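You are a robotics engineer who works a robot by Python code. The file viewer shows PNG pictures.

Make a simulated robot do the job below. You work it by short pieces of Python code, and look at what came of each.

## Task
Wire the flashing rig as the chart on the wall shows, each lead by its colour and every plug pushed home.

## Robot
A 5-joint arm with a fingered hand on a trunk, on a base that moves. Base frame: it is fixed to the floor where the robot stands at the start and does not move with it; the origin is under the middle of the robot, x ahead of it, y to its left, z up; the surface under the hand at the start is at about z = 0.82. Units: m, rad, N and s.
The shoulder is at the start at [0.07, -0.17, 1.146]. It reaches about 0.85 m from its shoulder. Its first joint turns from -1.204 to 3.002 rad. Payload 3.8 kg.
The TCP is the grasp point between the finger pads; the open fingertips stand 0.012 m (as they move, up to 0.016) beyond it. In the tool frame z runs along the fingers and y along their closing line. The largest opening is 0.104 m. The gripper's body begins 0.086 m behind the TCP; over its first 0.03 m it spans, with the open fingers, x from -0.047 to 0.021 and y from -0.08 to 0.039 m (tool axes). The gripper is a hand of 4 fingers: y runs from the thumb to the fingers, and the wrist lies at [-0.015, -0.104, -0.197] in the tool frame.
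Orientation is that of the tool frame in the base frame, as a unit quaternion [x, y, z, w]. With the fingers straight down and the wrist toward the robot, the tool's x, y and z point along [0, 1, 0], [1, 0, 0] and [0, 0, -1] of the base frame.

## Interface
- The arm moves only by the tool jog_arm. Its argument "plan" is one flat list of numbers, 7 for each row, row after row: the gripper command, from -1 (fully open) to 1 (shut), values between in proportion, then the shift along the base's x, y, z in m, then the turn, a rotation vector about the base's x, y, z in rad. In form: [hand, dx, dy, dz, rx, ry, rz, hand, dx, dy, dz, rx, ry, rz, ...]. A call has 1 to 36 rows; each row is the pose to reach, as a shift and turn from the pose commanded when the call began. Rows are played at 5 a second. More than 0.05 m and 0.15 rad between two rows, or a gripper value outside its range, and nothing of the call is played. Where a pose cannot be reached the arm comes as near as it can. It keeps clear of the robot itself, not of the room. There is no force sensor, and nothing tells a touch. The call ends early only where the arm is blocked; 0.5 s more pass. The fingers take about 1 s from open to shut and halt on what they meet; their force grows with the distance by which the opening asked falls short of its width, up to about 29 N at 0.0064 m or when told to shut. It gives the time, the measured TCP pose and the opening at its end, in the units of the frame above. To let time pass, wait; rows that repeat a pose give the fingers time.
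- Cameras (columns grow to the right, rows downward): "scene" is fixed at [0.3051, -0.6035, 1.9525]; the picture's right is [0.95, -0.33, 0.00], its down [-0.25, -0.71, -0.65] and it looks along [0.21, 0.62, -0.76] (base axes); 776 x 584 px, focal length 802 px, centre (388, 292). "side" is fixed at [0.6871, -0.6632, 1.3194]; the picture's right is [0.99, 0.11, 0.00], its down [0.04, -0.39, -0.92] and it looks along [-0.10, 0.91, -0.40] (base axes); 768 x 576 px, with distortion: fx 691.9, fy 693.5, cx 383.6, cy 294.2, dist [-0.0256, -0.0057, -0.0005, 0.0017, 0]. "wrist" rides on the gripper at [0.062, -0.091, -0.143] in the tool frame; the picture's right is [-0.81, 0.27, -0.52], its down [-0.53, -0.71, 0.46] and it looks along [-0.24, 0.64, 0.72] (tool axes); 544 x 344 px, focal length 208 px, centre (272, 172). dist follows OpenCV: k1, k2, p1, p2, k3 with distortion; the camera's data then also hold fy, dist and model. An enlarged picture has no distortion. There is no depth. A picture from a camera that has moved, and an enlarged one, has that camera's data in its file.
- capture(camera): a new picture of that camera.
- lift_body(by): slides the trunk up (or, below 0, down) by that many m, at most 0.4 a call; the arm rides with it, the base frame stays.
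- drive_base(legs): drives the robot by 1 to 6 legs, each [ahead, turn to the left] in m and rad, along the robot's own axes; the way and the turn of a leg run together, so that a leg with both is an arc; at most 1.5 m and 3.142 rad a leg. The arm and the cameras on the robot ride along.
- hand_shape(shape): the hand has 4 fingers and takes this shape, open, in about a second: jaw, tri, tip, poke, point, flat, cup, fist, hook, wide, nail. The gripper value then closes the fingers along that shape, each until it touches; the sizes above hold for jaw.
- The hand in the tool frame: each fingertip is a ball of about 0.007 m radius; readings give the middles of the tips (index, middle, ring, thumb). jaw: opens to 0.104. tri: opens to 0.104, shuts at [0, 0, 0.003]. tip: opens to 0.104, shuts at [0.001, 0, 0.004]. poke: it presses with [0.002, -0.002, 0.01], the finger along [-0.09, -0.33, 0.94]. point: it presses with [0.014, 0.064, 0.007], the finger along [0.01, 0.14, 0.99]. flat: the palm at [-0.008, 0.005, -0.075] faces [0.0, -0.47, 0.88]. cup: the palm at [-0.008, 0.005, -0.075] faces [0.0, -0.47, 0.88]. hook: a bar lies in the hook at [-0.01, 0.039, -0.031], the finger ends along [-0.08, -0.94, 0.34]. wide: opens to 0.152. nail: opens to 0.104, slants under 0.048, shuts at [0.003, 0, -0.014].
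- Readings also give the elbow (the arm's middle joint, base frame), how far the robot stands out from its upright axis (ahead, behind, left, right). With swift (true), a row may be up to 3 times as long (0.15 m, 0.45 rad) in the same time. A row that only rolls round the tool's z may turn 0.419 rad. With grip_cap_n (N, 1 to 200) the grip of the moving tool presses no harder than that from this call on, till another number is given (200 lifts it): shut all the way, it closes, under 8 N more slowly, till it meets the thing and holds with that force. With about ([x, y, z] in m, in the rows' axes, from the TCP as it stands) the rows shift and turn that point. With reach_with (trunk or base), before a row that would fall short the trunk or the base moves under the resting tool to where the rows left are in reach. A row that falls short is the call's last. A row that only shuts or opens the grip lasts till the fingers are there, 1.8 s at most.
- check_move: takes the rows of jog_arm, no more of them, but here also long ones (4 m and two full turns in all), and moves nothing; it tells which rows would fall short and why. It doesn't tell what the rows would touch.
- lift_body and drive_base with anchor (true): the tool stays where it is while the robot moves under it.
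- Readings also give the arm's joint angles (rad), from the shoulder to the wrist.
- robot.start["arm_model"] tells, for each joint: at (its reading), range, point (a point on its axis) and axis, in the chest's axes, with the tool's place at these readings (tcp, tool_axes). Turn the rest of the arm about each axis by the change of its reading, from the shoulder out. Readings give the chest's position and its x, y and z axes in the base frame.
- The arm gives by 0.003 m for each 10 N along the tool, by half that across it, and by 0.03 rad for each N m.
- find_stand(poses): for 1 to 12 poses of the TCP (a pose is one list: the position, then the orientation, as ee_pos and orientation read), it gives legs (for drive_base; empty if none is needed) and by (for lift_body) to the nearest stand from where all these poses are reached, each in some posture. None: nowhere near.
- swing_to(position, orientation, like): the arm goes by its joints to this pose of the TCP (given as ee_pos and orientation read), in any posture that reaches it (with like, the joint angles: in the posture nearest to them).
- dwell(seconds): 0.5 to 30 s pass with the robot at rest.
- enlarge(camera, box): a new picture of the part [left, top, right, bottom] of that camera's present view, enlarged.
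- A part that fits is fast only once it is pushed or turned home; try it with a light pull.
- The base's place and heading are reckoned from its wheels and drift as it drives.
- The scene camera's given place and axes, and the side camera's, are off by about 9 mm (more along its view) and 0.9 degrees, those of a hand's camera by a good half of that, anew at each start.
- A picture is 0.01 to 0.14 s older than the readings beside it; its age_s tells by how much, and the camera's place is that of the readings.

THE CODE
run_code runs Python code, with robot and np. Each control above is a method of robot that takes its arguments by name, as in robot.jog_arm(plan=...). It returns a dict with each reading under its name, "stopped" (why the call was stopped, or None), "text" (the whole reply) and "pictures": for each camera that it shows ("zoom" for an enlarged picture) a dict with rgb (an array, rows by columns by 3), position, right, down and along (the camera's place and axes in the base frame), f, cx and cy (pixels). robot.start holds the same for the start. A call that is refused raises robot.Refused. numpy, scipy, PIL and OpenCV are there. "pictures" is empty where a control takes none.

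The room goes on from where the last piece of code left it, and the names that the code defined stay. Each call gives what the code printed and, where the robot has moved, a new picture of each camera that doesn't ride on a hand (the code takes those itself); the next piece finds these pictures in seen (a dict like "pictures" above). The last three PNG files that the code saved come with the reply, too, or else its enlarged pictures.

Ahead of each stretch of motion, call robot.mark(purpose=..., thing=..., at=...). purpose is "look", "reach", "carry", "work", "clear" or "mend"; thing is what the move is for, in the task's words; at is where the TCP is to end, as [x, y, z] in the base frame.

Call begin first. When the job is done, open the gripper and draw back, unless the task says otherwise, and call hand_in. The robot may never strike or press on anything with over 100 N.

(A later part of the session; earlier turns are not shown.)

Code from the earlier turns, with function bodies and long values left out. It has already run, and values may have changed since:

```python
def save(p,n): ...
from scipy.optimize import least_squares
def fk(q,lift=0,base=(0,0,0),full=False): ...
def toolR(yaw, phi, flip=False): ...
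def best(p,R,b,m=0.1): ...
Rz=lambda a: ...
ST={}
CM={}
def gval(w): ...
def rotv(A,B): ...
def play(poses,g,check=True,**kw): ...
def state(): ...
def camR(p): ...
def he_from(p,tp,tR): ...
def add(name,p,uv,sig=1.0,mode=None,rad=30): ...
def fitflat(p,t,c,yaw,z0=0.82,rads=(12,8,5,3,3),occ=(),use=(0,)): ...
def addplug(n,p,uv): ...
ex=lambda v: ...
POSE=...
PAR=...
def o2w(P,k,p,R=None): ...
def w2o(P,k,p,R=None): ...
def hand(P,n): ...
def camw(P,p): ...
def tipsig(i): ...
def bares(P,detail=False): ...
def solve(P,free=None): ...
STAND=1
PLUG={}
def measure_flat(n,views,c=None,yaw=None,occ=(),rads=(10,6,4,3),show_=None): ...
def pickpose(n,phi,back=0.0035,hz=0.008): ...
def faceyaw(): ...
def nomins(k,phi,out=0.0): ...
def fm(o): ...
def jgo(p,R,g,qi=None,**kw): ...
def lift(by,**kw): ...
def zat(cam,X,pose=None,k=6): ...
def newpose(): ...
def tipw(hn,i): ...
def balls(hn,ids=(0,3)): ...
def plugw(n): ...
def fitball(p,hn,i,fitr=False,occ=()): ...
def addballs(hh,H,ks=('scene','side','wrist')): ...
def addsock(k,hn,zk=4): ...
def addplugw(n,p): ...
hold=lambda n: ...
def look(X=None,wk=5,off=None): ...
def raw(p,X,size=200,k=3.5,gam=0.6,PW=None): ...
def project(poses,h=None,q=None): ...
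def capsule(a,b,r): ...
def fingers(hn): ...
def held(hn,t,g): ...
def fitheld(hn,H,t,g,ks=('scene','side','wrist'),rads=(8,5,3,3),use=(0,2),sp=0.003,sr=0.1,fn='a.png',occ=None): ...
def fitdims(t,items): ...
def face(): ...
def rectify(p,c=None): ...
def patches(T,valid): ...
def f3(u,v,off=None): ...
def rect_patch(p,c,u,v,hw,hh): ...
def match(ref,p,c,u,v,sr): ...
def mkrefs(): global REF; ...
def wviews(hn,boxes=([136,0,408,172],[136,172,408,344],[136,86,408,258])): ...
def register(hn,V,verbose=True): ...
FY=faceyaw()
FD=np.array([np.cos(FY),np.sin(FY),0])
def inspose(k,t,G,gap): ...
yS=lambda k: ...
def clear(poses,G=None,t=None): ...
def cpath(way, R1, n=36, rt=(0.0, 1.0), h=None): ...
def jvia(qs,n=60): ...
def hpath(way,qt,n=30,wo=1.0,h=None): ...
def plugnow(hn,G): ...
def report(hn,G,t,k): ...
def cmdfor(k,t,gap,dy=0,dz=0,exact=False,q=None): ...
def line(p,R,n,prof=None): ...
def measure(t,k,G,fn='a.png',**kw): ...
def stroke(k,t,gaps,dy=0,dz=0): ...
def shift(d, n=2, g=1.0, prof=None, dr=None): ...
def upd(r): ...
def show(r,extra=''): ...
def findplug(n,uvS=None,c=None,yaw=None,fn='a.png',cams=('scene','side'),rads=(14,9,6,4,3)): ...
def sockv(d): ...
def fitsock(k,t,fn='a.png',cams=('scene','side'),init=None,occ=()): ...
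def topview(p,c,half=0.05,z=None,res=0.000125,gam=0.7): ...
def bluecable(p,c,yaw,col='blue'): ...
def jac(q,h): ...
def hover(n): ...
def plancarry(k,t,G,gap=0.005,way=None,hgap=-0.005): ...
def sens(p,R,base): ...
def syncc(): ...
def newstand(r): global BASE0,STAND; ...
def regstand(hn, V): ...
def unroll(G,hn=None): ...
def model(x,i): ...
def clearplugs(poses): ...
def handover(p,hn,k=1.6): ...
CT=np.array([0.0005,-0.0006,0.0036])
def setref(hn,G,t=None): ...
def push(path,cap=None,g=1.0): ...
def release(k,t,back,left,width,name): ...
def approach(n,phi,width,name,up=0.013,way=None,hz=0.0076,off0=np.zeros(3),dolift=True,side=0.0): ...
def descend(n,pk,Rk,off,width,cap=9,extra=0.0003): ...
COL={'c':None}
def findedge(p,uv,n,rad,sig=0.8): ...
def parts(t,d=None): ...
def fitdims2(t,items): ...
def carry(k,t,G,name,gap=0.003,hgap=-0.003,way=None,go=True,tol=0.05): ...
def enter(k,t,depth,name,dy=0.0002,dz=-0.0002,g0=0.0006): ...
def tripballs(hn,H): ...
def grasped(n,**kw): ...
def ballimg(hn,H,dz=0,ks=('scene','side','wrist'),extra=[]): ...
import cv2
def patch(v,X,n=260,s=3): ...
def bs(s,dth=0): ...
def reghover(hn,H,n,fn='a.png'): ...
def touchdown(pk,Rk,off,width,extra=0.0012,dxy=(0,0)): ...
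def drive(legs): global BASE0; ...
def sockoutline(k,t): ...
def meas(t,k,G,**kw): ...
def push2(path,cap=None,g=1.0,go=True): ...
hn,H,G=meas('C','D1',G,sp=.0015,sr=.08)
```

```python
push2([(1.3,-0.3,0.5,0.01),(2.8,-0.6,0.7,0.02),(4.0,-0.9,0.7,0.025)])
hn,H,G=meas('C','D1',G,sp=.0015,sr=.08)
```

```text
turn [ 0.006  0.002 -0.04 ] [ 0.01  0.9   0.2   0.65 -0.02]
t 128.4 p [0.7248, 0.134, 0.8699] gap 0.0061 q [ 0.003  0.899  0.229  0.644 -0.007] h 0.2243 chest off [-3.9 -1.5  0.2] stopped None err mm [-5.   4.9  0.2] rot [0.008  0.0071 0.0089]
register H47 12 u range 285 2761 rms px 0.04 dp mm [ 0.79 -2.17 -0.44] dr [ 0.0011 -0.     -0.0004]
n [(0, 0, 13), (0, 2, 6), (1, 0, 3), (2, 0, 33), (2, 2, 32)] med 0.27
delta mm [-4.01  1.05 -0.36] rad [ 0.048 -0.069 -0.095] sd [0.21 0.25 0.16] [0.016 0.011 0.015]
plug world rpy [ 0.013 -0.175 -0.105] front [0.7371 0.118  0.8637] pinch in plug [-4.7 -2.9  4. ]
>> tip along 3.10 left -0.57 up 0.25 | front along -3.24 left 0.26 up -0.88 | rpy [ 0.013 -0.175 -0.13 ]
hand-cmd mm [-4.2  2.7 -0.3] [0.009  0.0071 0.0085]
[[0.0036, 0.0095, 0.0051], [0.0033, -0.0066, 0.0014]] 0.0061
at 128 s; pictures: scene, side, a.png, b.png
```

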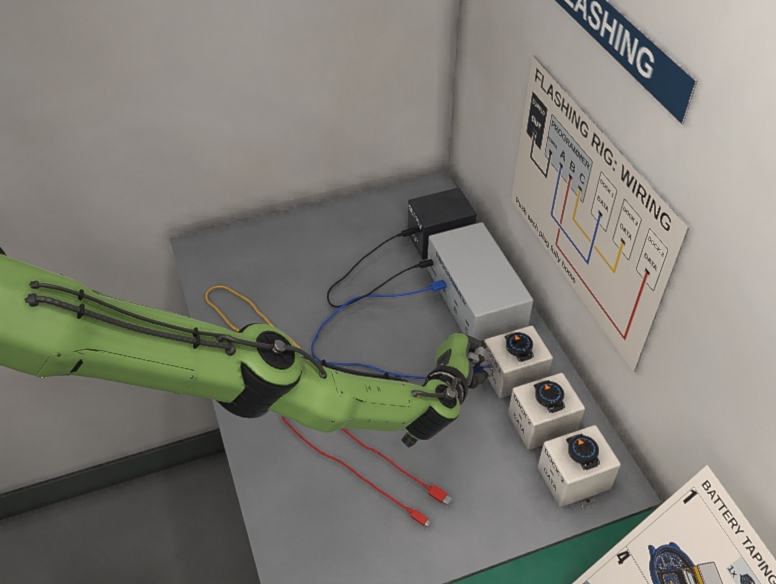

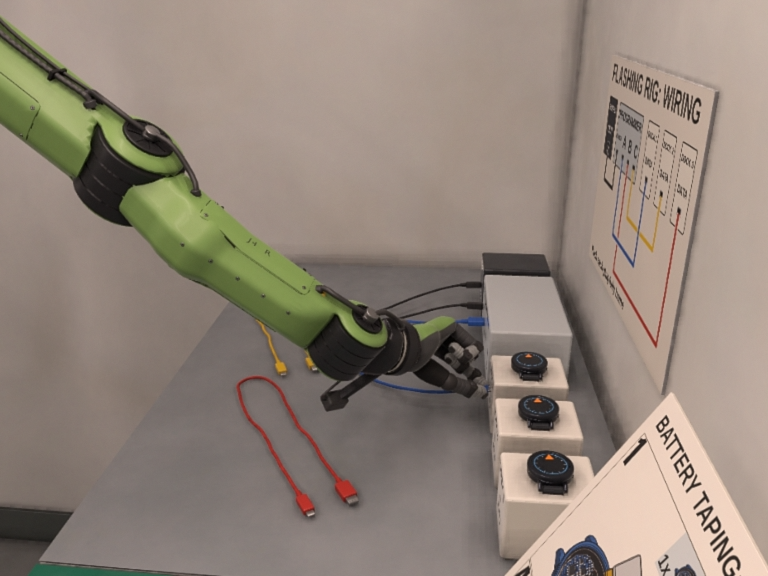

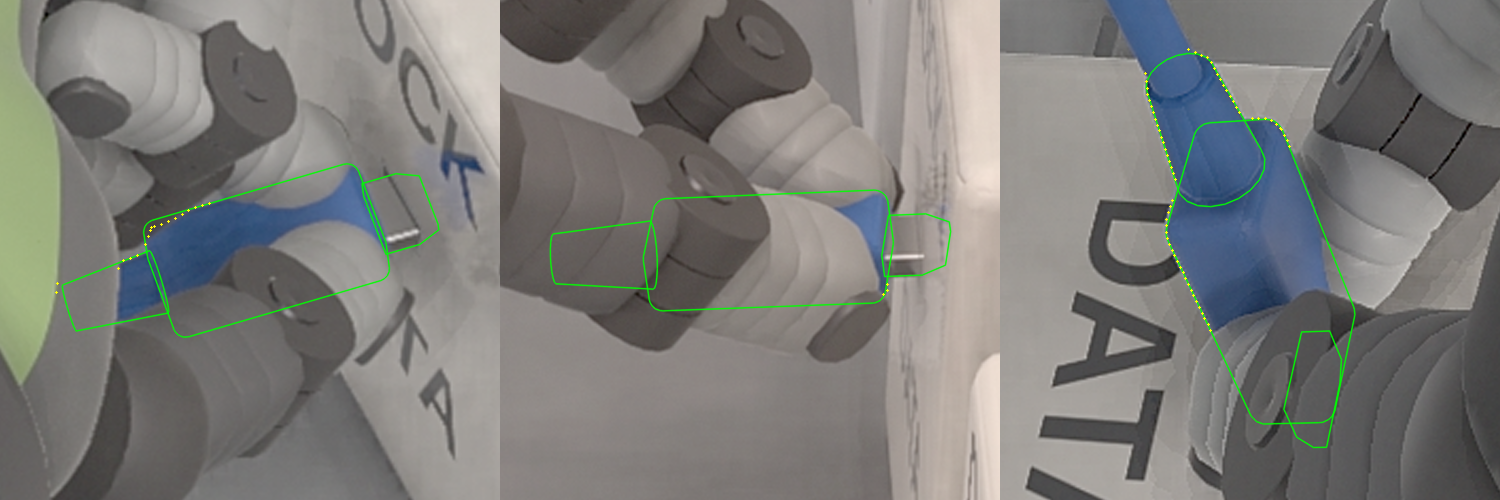

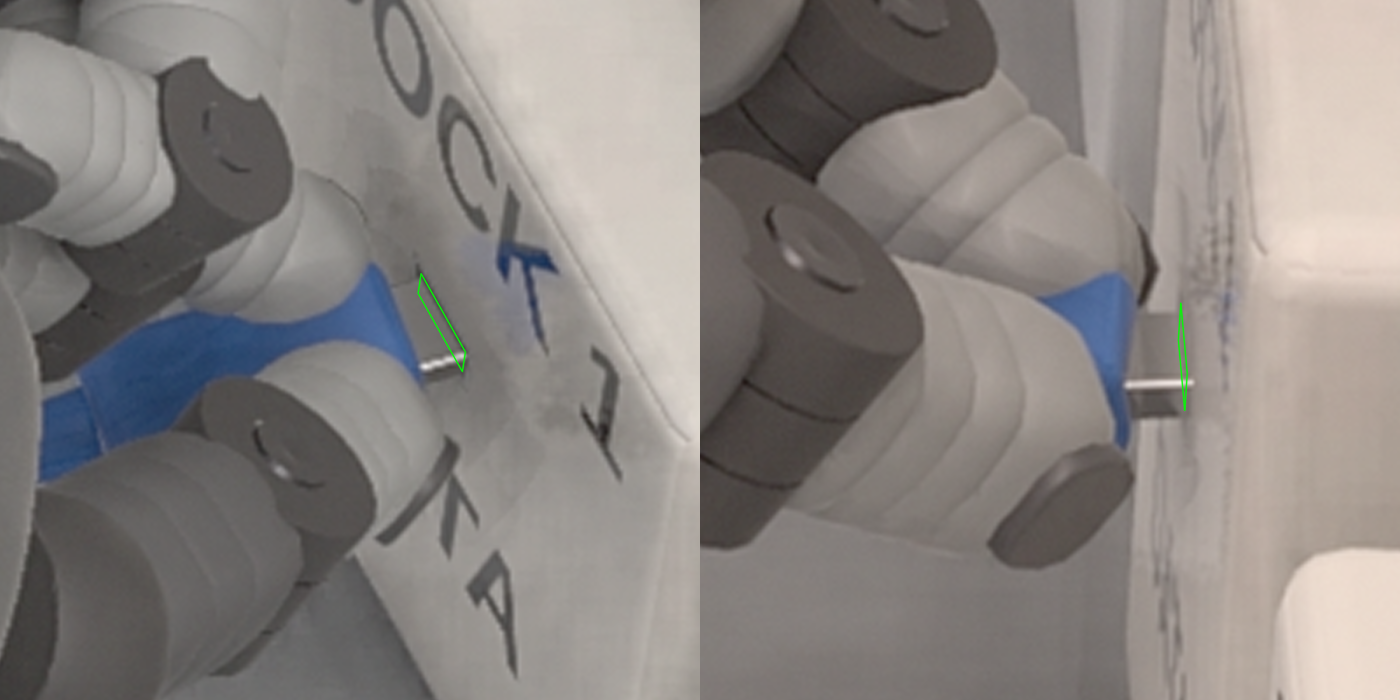

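```python
def sockpose(k,d,phi,offs,q=None,roll=0.0,yaw=0.0):
    # command that puts the free pinch point at d (mm: along,left,up from the socket mouth)
    Rw=Rz(FY)@ex(np.array([roll,0,yaw]))@toolR(0,phi);pw=PAR['X'+k]+Rz(FY)@(np.array(d)*1e-3)
    tgt,R=w2o(PAR,STAND,pw,Rw);tgt=tgt-np.array(offs)*1e-3;B=Rz(FY-PAR['st%d'%STAND][2])
    def f(x):
        a,b=fk(x,ST['h'],ST['base']);return np.r_[a+b@CT-tgt,0.01*np.array([1,0.3,0.9])*(B.T@rotv(b,R))]
    q=least_squares(f,ST['q'] if q is None else q,xtol=1e-12,ftol=1e-12,gtol=1e-14).x;sockpose.q=q
    p,R2=fk(q,ST['h'],ST['base']);sockpose.er=B.T@rotv(R2,R);return p,R2
def pinnow(k,offs=(0,0,0)):
    pw,Rw=o2w(PAR,STAND,CM['p']+np.array(offs)*1e-3,CM['R']);L=Rz(FY).T@Rw
    phi=np.arctan2(L[0,2],-L[2,2]);return Rz(FY).T@(pw+Rw@CT-PAR['X'+k])*1e3,phi,rotv(L,toolR(0,phi))
OF=(-1.4,-1.0,0.8);d0,ph0,rr=pinnow('D1',OF);print(d0,ph0,rr)
rows_=[((d0[0]-3.3,d0[1]+2.2,d0[2]-0.5),rr[0],rr[2]),((d0[0]-4.5,0.3,d0[2]-0.8),rr[0],rr[2]),((-16,0.4,2.0),rr[0]*.7,rr[2]*.7),((-27,0.4,0.8),rr[0]*.4,rr[2]*.4),((-35,0.4,0.0),0.03,0)]
ps=[];q=ST['q']
for d,ro,ya in rows_:
    ps.append(sockpose('D1',d,ph0,OF,q,ro,ya));q=sockpose.q;print(np.round(d,1),sockpose.er.round(3),q.round(2))
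print(clear(ps))
```

```text
[-6.2512 -5.829   3.3165] 0.9311239863197288 [ 0.131   0.0018 -0.0663]
[-9.6 -3.6  2.8] [0.002 0.071 0.012] [-0.12  0.93  0.38  0.56  0.11]
[-10.8   0.3   2.5] [0.001 0.08  0.012] [-0.13  0.94  0.41  0.53  0.13]
[-16.    0.4   2. ] [-0.001  0.096  0.01 ] [-0.21  0.96  0.52  0.46  0.15]
[-27.    0.4   0.8] [-0.004  0.129  0.009] [-0.31  0.99  0.65  0.39  0.21]
[-35.    0.4   0. ] [-0.005  0.142  0.009] [-0.36  1.    0.7   0.37  0.22]
((np.float64(-0.0001), 0, 0, 2), (np.float64(0.0365), 4, 1))
at 128 s; pictures: none, as the robot has not moved
```

```python
robot.mark(purpose='mend',thing='narrow blue plug, grip anew at its tail',at=ps[-1][0].tolist())
play(ps[:1]+[((ps[0][0]+ps[1][0])/2+sockv([0,-0.001,0]),ps[0][1])]*0+ps[1:],[1.0]+[gval(0.022)]*4)
Gw=plugnow(hn,G)
hn,H=look(X=PAR['XD1']-0.02*FD);H['V']=wviews(hn,([120,0,392,172],[120,172,392,344]));register(hn,H['V']);hp,hR=hand(PAR,hn)
def inhand(hn,fr,Rp):
    hp,hR=hand(PAR,hn);return hR.T@(fr-hp),hR.T@Rp
G=fitheld(hn,H,'C',inhand(hn,*Gw),use=(0,2),sp=.002,sr=.12,rads=(20,14,9,5,3,3));report(hn,G,'C','D1')
hp,hR=w2o(PAR,STAND,*hand(PAR,hn));print('hand-cmd mm',((hp-CM['p'])*1e3).round(1),rotv(hR,CM['R']).round(4),POSE[hn]['tips'][[0,3]])
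save(np.hstack([raw(H[c],PAR['XD1']-0.018*FD,280,2.6,PW=[sockoutline('D1','C')]) for c in('scene','side')]),'b.png')
```

```text
t 129.9 p [0.7005, 0.1321, 0.8688] gap 0.0222 q [-0.349  0.998  0.705  0.363  0.215] h 0.2277 chest off [-0.9 -1.5  0.1] stopped None err mm [-0.6 -1.9  2.1] rot [ 0.0014  0.     -0.0044]
register H48 4 u range 1085 2011 rms px 0.04 dp mm [ 0.06 -0.06 -0.5 ] dr [-0.0017  0.     -0.0003]
n [(0, 0, 68), (0, 2, 26), (1, 0, 81), (1, 2, 10), (2, 0, 23), (2, 2, 29)] med 0.25
delta mm [ 0.   -0.31  0.9 ] rad [-0.022  0.077  0.044] sd [0.08 0.08 0.07] [0.009 0.006 0.007]
plug world rpy [-0.016 -0.098 -0.061] front [0.7371 0.1183 0.8637] pinch in plug [-30.5  -3.9   4.7]
>> tip along 3.24 left -0.07 up -0.26 | front along -3.21 left 0.49 up -0.90 | rpy [-0.016 -0.098 -0.086]
hand-cmd mm [-0.6 -2.   1.6] [-0.0003  0.     -0.0047] [[-0.0004  0.0187  0.0042]
 [-0.0001 -0.0193  0.0027]]
at 130 s; pictures: scene, side, a.png, b.png
```

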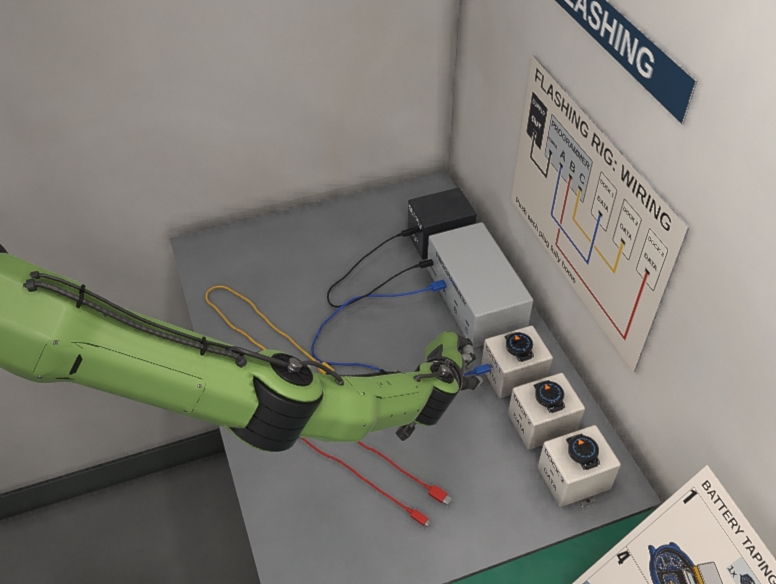

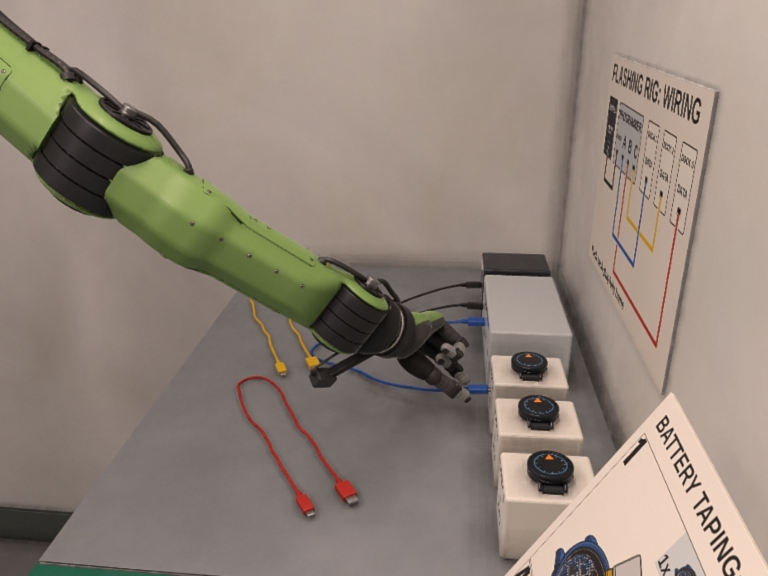

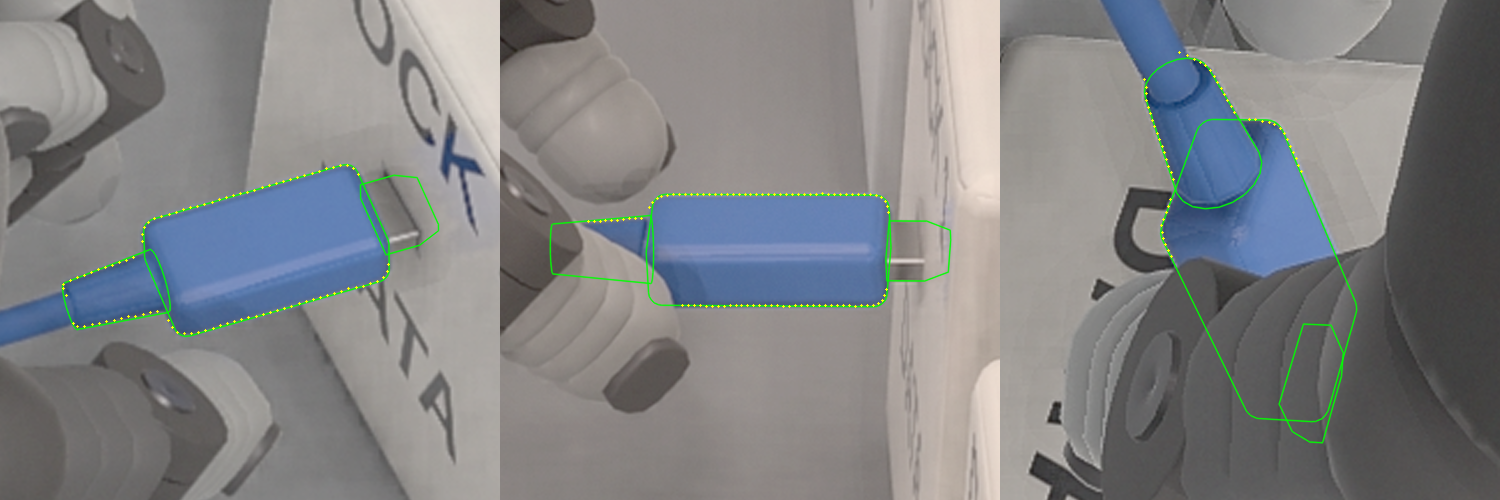

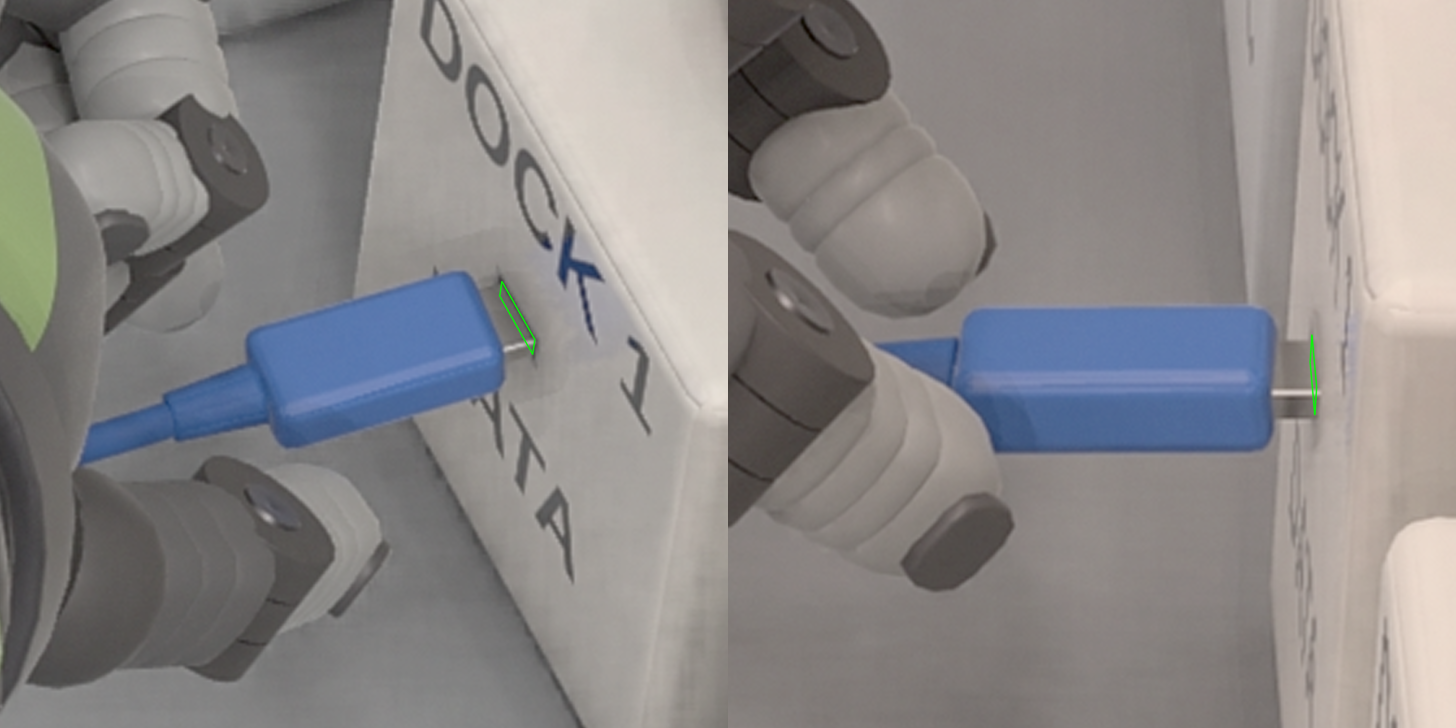

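```python
OF=tuple((hp-CM['p'])*1e3);fr,Rp=plugnow(hn,G)
b_=Rz(FY).T@(fr+Rp@[-0.032,0,0]-PAR['XD1'])*1e3;print(b_)
d0,ph0,rr=pinnow('D1',OF);print(d0,ph0,rr)
rows_=[(d0+(b_-d0)*0.6+[0,-0.4,0],0.016),(b_+[0,-0.7,0.3],0.009),(b_+[0,-0.7,0.3],0),((b_[0]+0.4,b_[1]*0.4-0.9,b_[2]*0.4+0.3),0),((b_[0]+1.5,-1.2,0.2),0)]
ps=[];q=ST['q']
for d,w in rows_:
    ps.append(sockpose('D1',d,ph0,OF,q,0.05,0));q=sockpose.q;print(np.round(d,1),sockpose.er.round(3),q.round(2))
robot.mark(purpose='work',thing='narrow blue plug into DOCK 1',at=(ps[-1][0]+sockv([0.003,0,0])).tolist())
play(ps,[gval(w) for d,w in rows_],grip_cap_n=10)
def meas2(t,k,fr,Rp,**kw):
    hn,H=look(X=PAR['X'+k]-0.02*FD);H['V']=wviews(hn,([120,0,392,172],[120,172,392,344]));register(hn,H['V'])
    G=fitheld(hn,H,t,inhand(hn,fr,Rp),use=(0,2),sp=.002,sr=.1,rads=kw.get('rads',(16,12,8,5,3,3)));report(hn,G,t,k);setref(hn,G)
    hp,hR=w2o(PAR,STAND,*hand(PAR,hn));print('hand-cmd mm',((hp-CM['p'])*1e3).round(1),rotv(hR,CM['R']).round(4),POSE[hn]['tips'][[0,3]].tolist())
    print('balls',[(Rz(FY).T@(tipw(hn,i)-PAR['X'+k])*1e3).round(1).tolist() for i in (0,3)])
    save(np.hstack([raw(H[c],PAR['X'+k]-0.018*FD,280,2.6,PW=[sockoutline(k,t)]) for c in('scene','side')]),'b.png');return hn,H,G
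hn,H,G=meas2('C','D1',PAR['XD1']-0.003*FD,Rz(FY))
```

```text
[-34.9355   3.2153  -4.0484]
[-34.216   -0.6418   0.8146] 0.7892314914788491 [0.0253 0.0002 0.0052]
[-34.6   1.3  -2.1] [ 0.    -0.008 -0.001] [-0.31  0.97  0.65  0.41  0.19]
[-34.9   2.5  -3.7] [ 0.    -0.013 -0.001] [-0.3   0.97  0.64  0.41  0.17]
[-34.9   2.5  -3.7] [ 0.    -0.013 -0.001] [-0.3   0.97  0.64  0.41  0.17]
[-34.5   0.4  -1.3] [ 0.    -0.005 -0.   ] [-0.31  0.98  0.65  0.41  0.19]
[-33.4  -1.2   0.2] [ 0.    -0.004 -0.   ] [-0.32  0.98  0.65  0.42  0.2 ]
t 131.9 p [0.7002, 0.134, 0.8663] gap 0.0015 q [-0.325  0.983  0.663  0.403  0.206] h 0.2292 chest off [-1.2 -2.8  0.1] stopped None err mm [-1.7  0.5  0.2] rot [-0.0023  0.0039 -0.0029]
register H49 6 u range 1085 2841 rms px 0.06 dp mm [ 0.17 -2.49 -0.32] dr [-0.0005 -0.0001  0.0005]
n [(0, 0, 57), (1, 0, 80)] med 0.25
delta mm [-0.55 -0.71 -0.19] rad [-0.018 -0.012  0.038] sd [0.11 0.09 0.07] [0.009 0.01  0.013]
plug world rpy [-0.018 -0.011  0.063] front [0.7368 0.1175 0.8645] pinch in plug [-30.9   0.3  -1.1]
>> tip along 2.95 left -0.01 up 0.02 | front along -3.55 left -0.26 up -0.06 | rpy [-0.018 -0.011  0.038]
hand-cmd mm [-1.6 -2.  -0.1] [-0.0028  0.0038 -0.0024] [[0.0016, 0.0074, 0.004], [0.0009, -0.0085, 0.0029]]
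balls [[-34.9, 6.9, -2.2], [-35.2, -9.0, -1.7]]
at 132 s; pictures: scene, side, a.png, b.png
```

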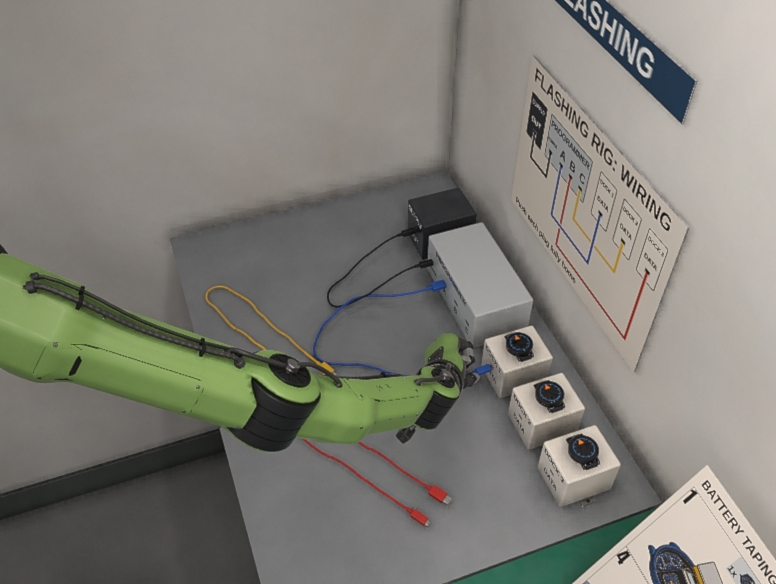

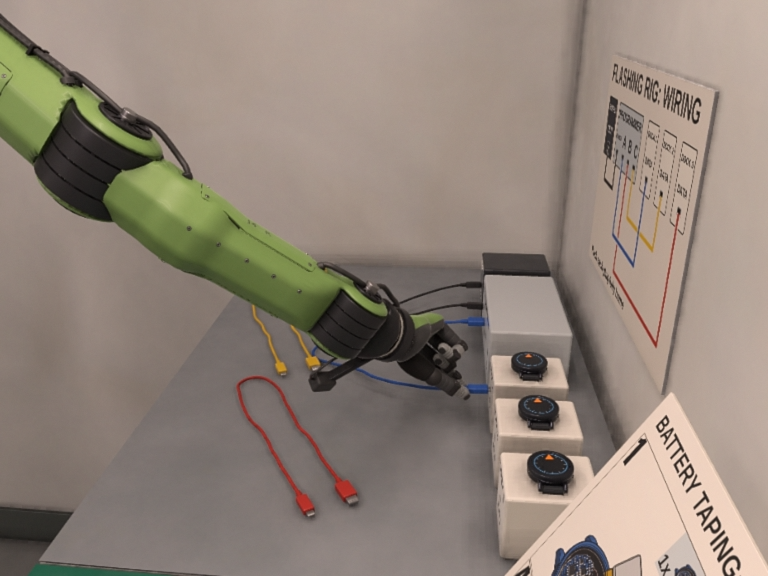

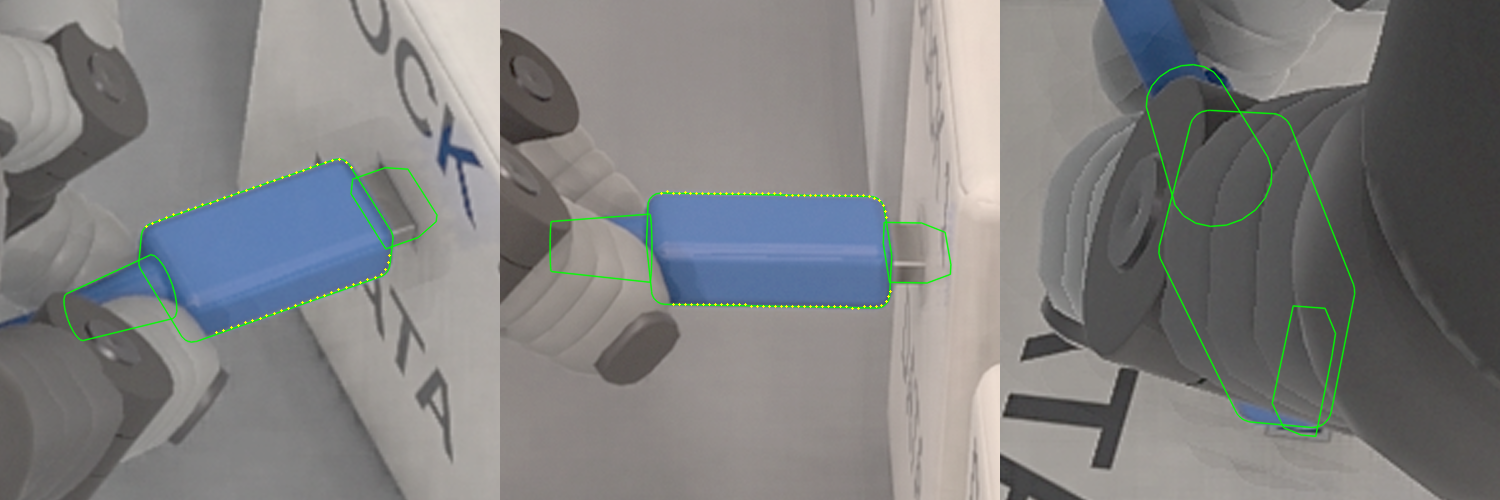

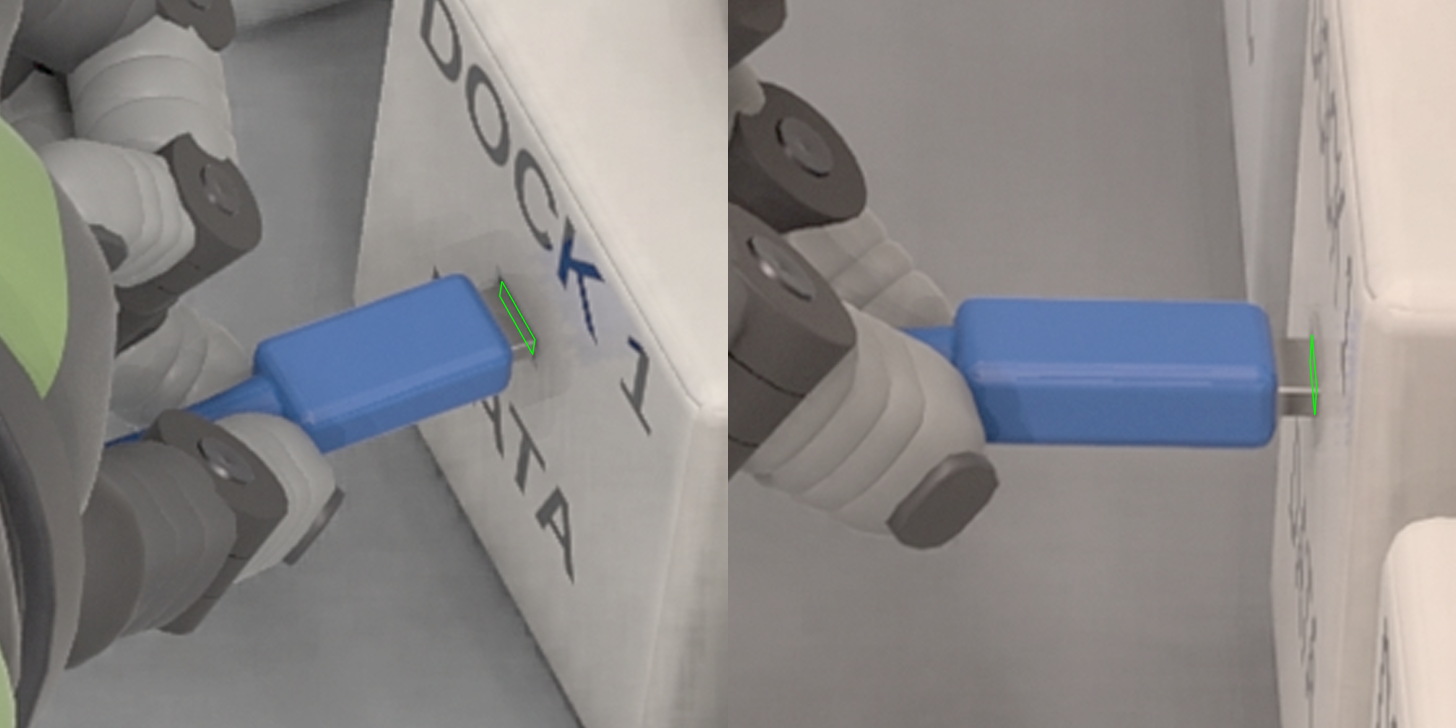

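```python
push2([(2.5,-0.2,0.4),(5.5,-1.0,0.9),(8.0,-1.8,1.3)],cap=14)
hn,H,G=meas2('C','D1',PAR['XD1']-0.001*FD,Rz(FY))
```

```text
turn [ 0.001 -0.037 -0.008] [-0.26  0.96  0.57  0.45  0.14]
t 133.0 p [0.7042, 0.1341, 0.8659] gap 0.0014 q [-0.283  0.972  0.613  0.431  0.164] h 0.2252 chest off [-3.3 -3.3  0.2] stopped None err mm [-5.7  2.  -1.4] rot [0.0003 0.0105 0.0081]
register H50 7 u range 1085 2841 rms px 0.05 dp mm [ 0.56 -1.53  0.24] dr [ 0.0014  0.0004 -0.0015]
n [(0, 0, 56), (1, 0, 81)] med 0.24
delta mm [ 0.94  0.08 -0.45] rad [-0.019 -0.021  0.002] sd [0.1  0.09 0.08] [0.009 0.011 0.014]
plug world rpy [-0.019 -0.021  0.027] front [0.7403 0.118  0.8644] pinch in plug [-29.9  -0.3  -0.5]
>> tip along 6.43 left 0.12 up -0.05 | front along -0.06 left 0.11 up -0.19 | rpy [-0.019 -0.021  0.002]
hand-cmd mm [-5.1  0.5 -1.2] [0.0017 0.0109 0.0066] [[0.0023, 0.0062, 0.0045], [0.0023, -0.008, 0.0025]]
balls [[-30.5, 6.6, -2.9], [-31.9, -7.6, -2.3]]
at 133 s; pictures: scene, side, a.png, b.png
```

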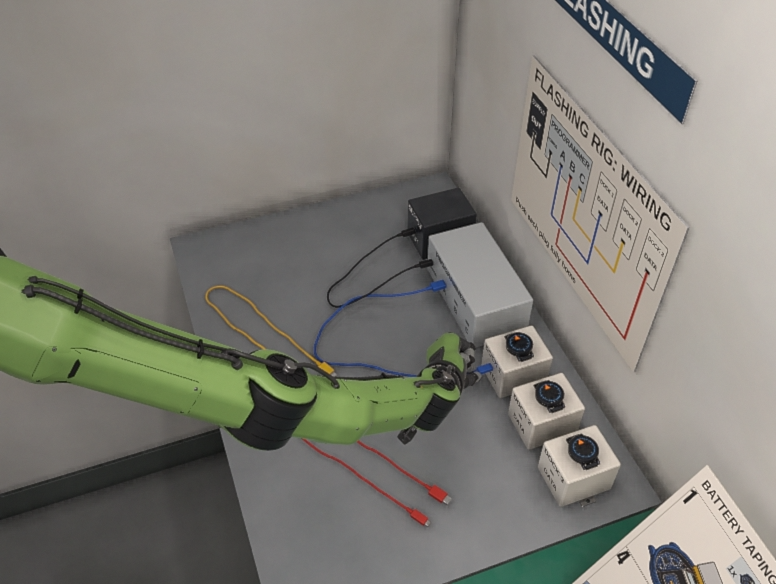

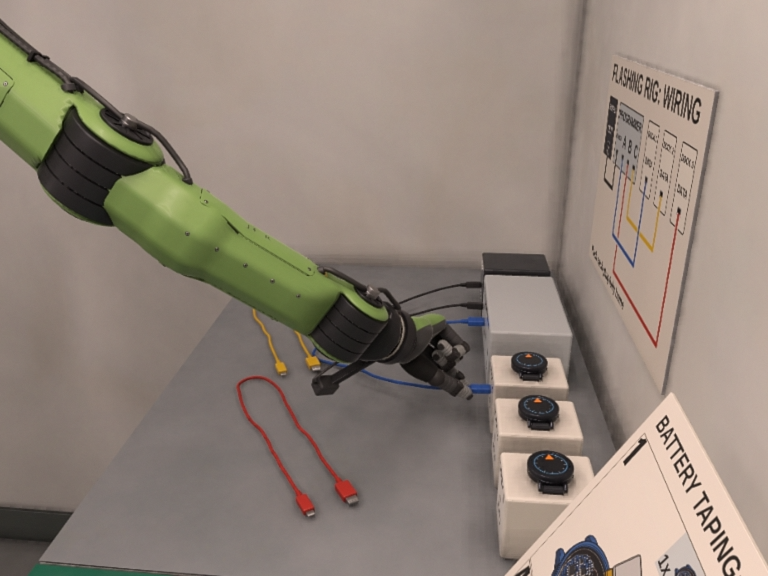

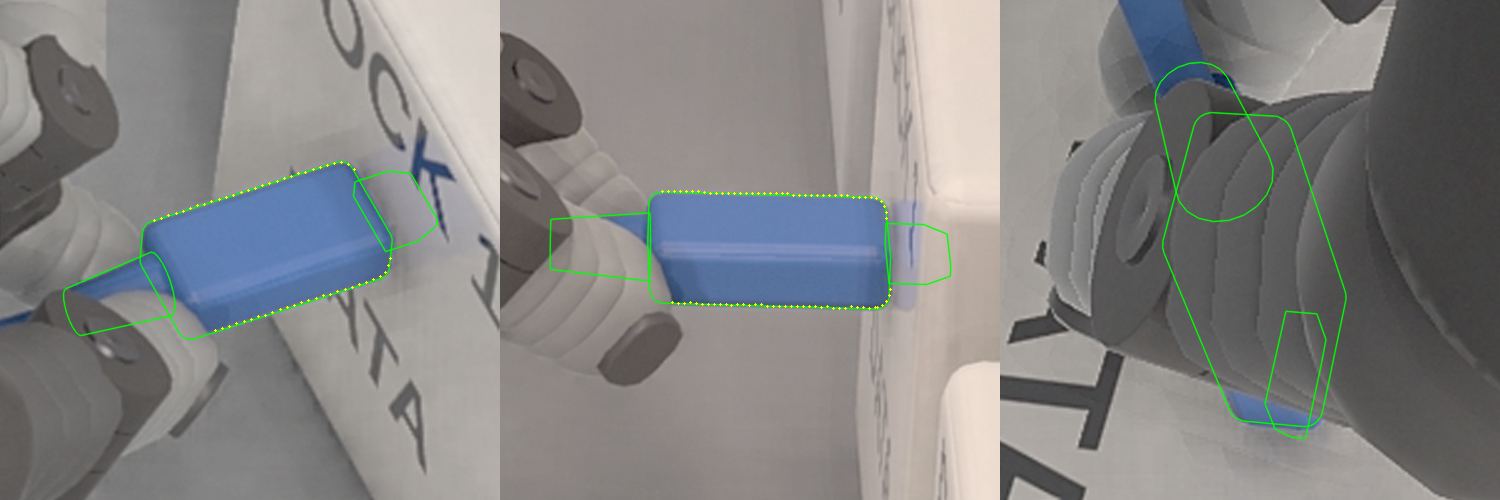

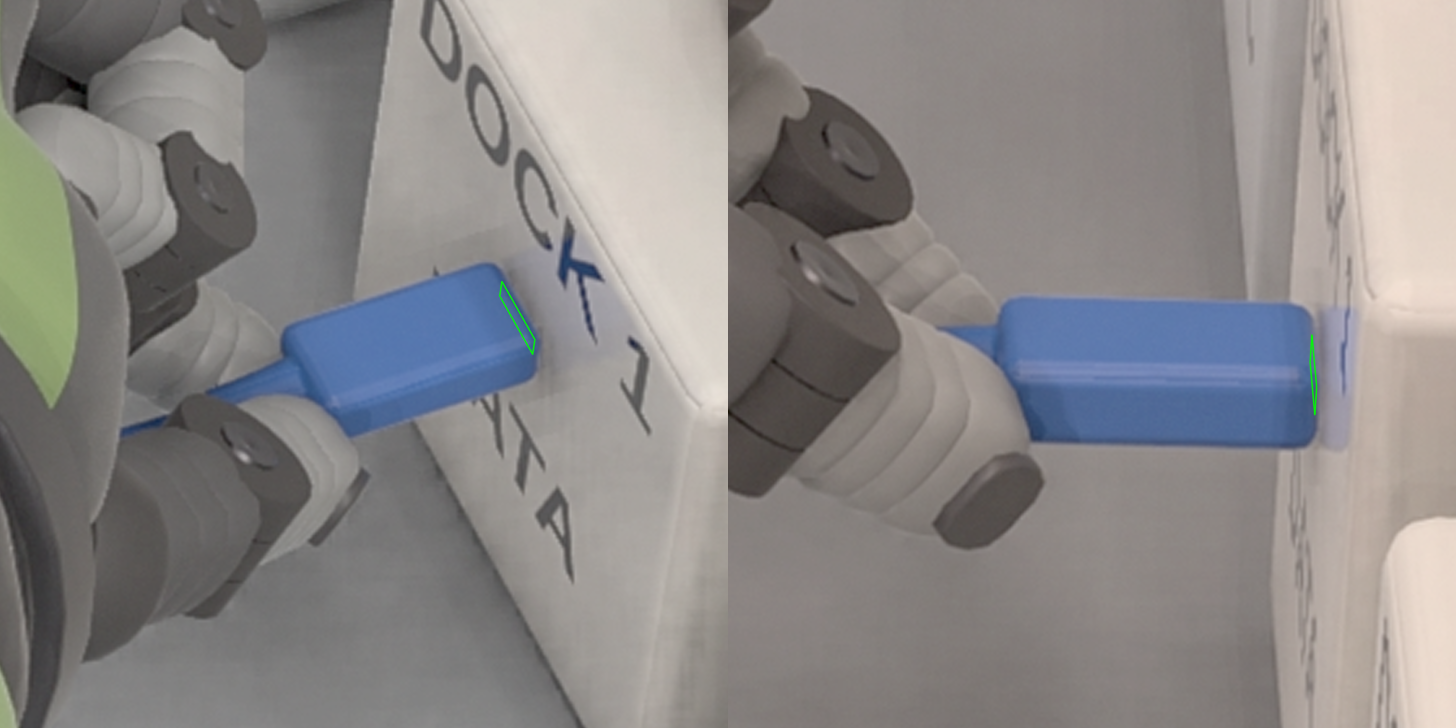

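```python
release('D1','C',5.7,1.8,0.022,'narrow blue plug')
x_,ims,V=fitsock('D1','C',fn='c.png',cams=('scene','side'))
COL['c']='yel'
print(PLUG)
save(np.hstack([zat(c,np.array([0.47,0.235,0.824]),k=5)['rgb'] for c in ('scene','side')]),'a.png')
```

```text
turn [-0.009  0.027  0.02 ]
t 133.9 p [0.7044, 0.1325, 0.8681] gap 0.0013 q [-0.33   0.993  0.668  0.403  0.201] h 0.2252 chest off [ 1.4 -1.1 -0.2] stopped None err mm [ 0.3 -1.1  0.8] rot [-0.0036  0.003  -0.0034]
t 136.0 p [0.6969, 0.1321, 0.8861] gap 0.0233 q [-0.449  1.065  0.78   0.379  0.316] h 0.2282 chest off [-1.  -1.7  0.1] stopped None err mm [-1.2 -1.2  0.8] rot [-0.0001 -0.0014 -0.0075]
D1 front (along,left,up) mm [-0.09  0.14 -0.01] rpy [-0.016  0.032  0.007]
{'blkR': (array([0.6662, 0.2832, 0.8248]), np.float64(-1.2215563836393355)), 'blkL': (array([0.7129, 0.4103, 0.8249]), np.float64(-0.42037133453869224)), 'bluA': (array([0.5977, 0.1743, 0.824 ]), np.float64(-1.4504014838419144)), 'bluC': (array([0.5515, 0.1662, 0.8235]), np.float64(-1.4637157625409989)), 'yelA': (array([0.4825, 0.2315, 0.8239]), np.float64(-1.0923257336757626)), 'yelC': (array([0.4392, 0.21  , 0.8235]), np.float64(-1.0940446775282764)), 'redA': (array([ 0.5803, -0.0505,  0.8239]), np.float64(-0.9555738262743728)), 'redC': (array([ 0.5402, -0.0774,  0.8235]), np.float64(-0.959049389892612))}
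Traceback (most recent call last):
  File "code126", line 5, in <module>
    save(np.hstack([zat(c,np.array([0.47,0.235,0.824]),k=5)['rgb'] for c in ('scene','side')]),'a.png')
         ~~~~~~~~~^^^^^^^^^^^^^^^^^^^^^^^^^^^^^^^^^^^^^^^^^^^^^^^^^^^^^^^^^^^^^^^^^^^^^^^^^^^^
ValueError: all the input array dimensions except for the concatenation axis must match exactly, but along dimension 0, the array at index 0 has size 584 and the array at index 1 has size 576
at 136 s; pictures: scene, side, c.png
```

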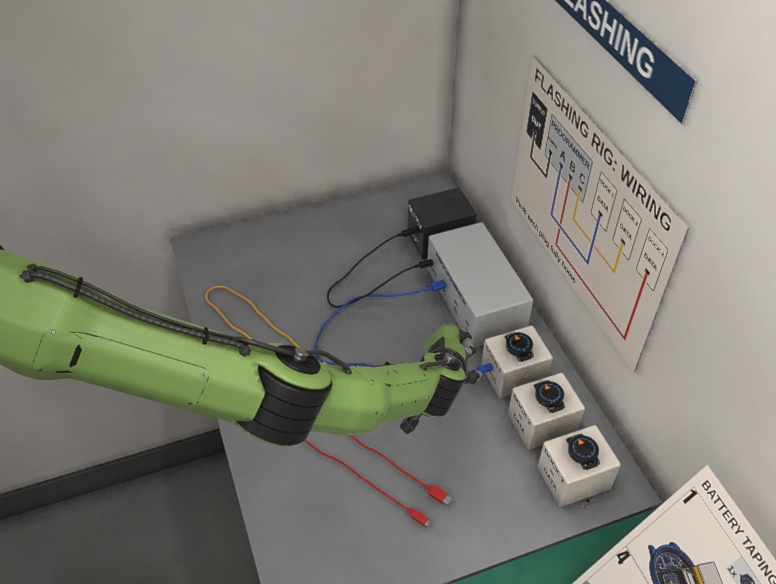

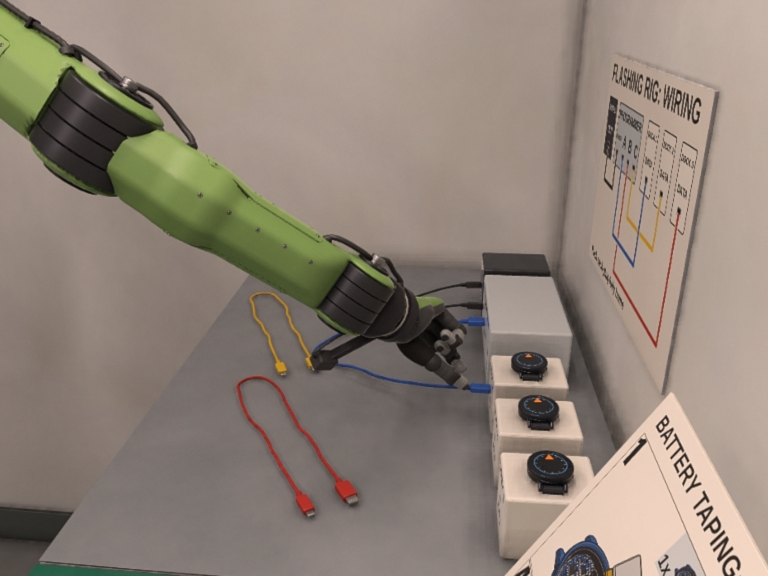

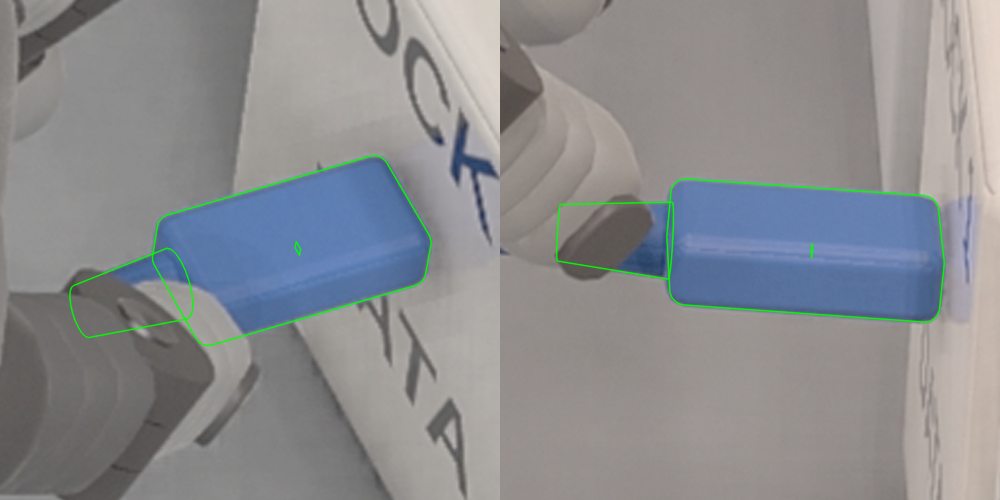

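```python
V=[zat(c,np.array([0.48,0.235,0.824]),k=5) for c in ('scene','side')]
save(np.hstack([v['rgb'][:576] for v in V]),'a.png')
p=robot.capture(camera='wrist')['pictures']['wrist'];save(cv2.resize(p['rgb'],None,fx=2,fy=2,interpolation=cv2.INTER_CUBIC),'b.png')
```

```text
at 136 s; pictures: a.png, b.png
```

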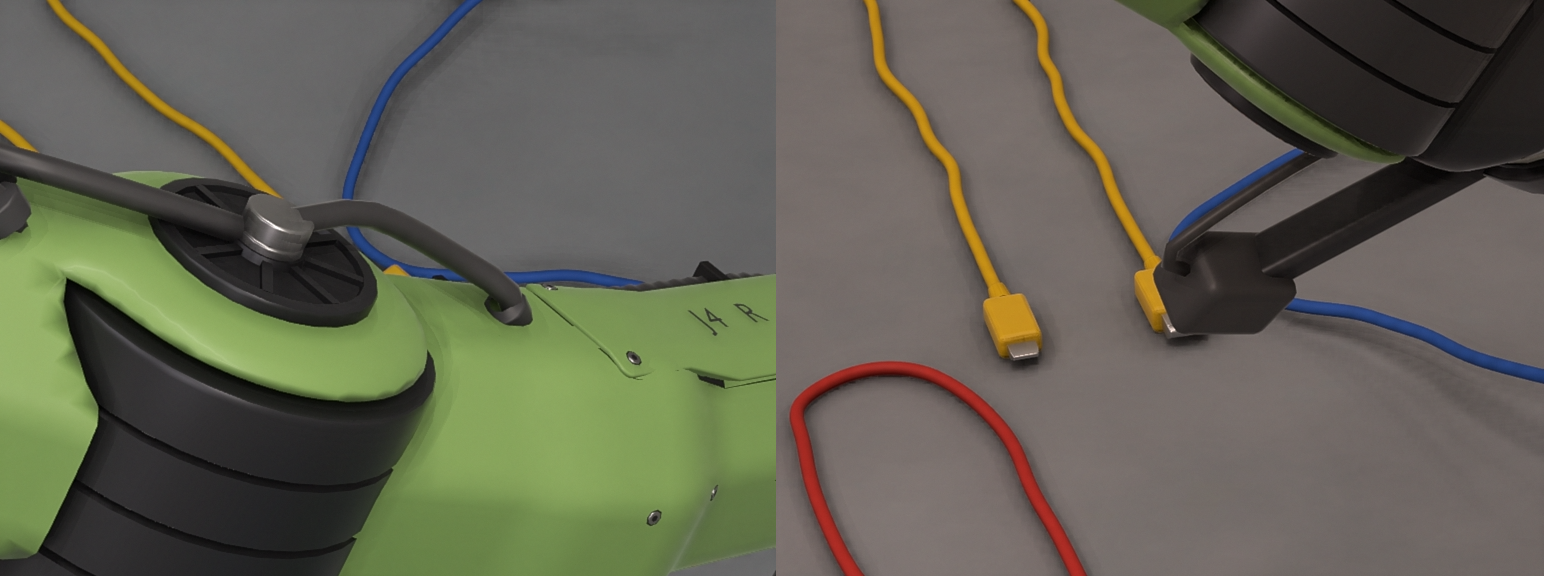

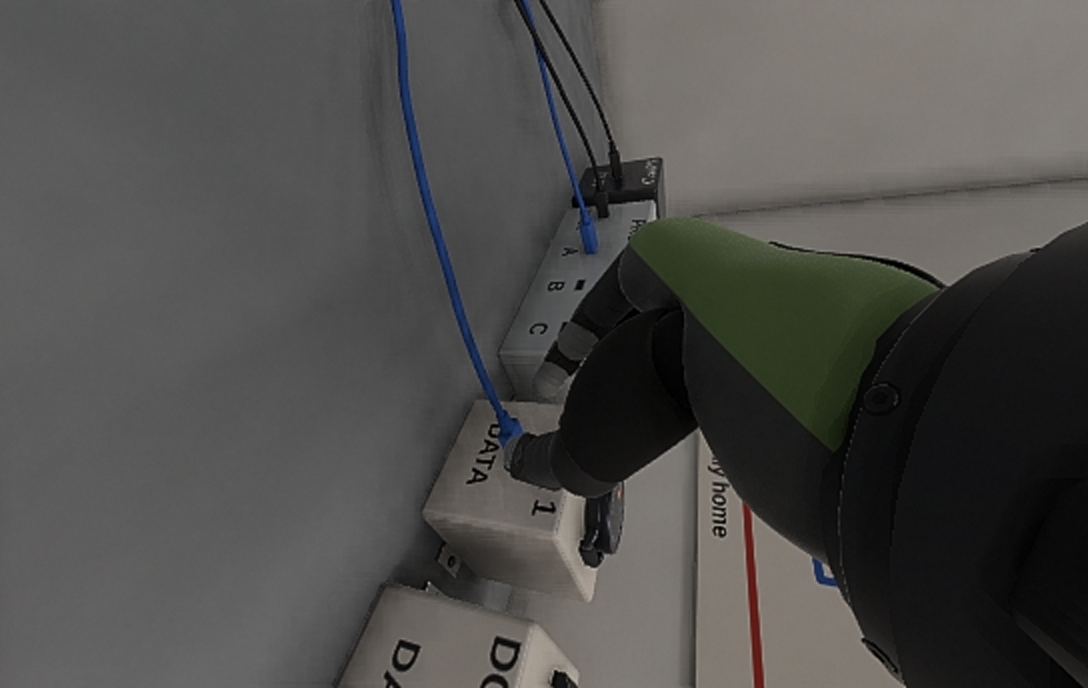

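```python
def hq(o): return '%.3f q4 %.2f q6 %5.2f'%(o['h'],o['q'][2],o['q'][3]) if o else ' '*23
print(ST['base'],PAR['st%d'%STAND])
for dth in (0,0.12):
  print('dth',dth)
  for nm,fn in (('yelA',lambda f:pickpose('yelA',f)),('C',lambda f:nomins('C',f,-0.004)),('yelC',lambda f:pickpose('yelC',f))):
    print(nm)
    for s in (0.10,0.16,0.22,0.27):
        print(' %5.2f'%s,*[hq(best(*fn(f),bs(s,dth),0.03))+' |' for f in (0.7,0.8,0.9,0.95)])
```

```text
(np.float64(-0.09077091999999999), np.float64(0.00637792), np.float64(1.378715588736376)) [ 0.0038 -0.0133 -0.0243]
dth 0
yelA
  0.10 0.095 q4 2.09 q6 -1.81 | 0.054 q4 2.16 q6 -1.97 |                         |                         |
  0.16 0.118 q4 2.13 q6 -1.71 | 0.088 q4 2.19 q6 -1.86 |                         |                         |
  0.22 0.123 q4 2.19 q6 -1.64 | 0.101 q4 2.23 q6 -1.78 | 0.076 q4 2.27 q6 -1.91 |                         |
  0.27                         |                         |                         |                         |
C
  0.10 0.198 q4 0.87 q6  0.30 | 0.232 q4 0.73 q6  0.32 | 0.264 q4 0.45 q6  0.47 | 0.270 q4 0.29 q6  0.56 |
  0.16 0.241 q4 0.66 q6  0.48 | 0.267 q4 0.46 q6  0.56 | 0.278 q4 0.20 q6  0.70 |                         |
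  0.22 0.260 q4 0.43 q6  0.69 | 0.273 q4 0.23 q6  0.78 |                         |                         |
  0.27 0.258 q4 0.24 q6  0.87 |                         |                         |                         |
yelC
  0.10 0.071 q4 2.29 q6 -1.95 |                         |                         |                         |
  0.16 0.089 q4 2.33 q6 -1.85 |                         |                         |                         |
  0.22                         |                         |                         |                         |
  0.27                         |                         |                         |                         |
dth 0.12
yelA
  0.10 0.149 q4 1.95 q6 -1.66 | 0.118 q4 2.01 q6 -1.81 | 0.084 q4 2.06 q6 -1.95 |                         |
  0.16 0.154 q4 2.03 q6 -1.61 | 0.131 q4 2.07 q6 -1.74 | 0.104 q4 2.11 q6 -1.88 | 0.090 q4 2.13 q6 -1.94 |
  0.22                         | 0.128 q4 2.14 q6 -1.70 | 0.108 q4 2.17 q6 -1.82 | 0.097 q4 2.18 q6 -1.89 |
  0.27                         |                         |                         |                         |
C
  0.10 0.237 q4 0.53 q6  0.50 | 0.258 q4 0.32 q6  0.58 |                         |                         |
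  0.16 0.256 q4 0.29 q6  0.71 | 0.263 q4 0.07 q6  0.80 |                         |                         |
  0.22                         |                         |                         |                         |
  0.27 0.240 q4 0.14 q6 -1.12 |                         |                         |                         |
yelC
  0.10 0.123 q4 2.16 q6 -1.80 | 0.093 q4 2.20 q6 -1.95 |                         |                         |
  0.16 0.122 q4 2.24 q6 -1.75 | 0.100 q4 2.27 q6 -1.89 |                         |                         |
  0.22                         |                         |                         |                         |
  0.27                         |                         |                         |                         |
at 136 s; pictures: none, as the robot has not moved
```

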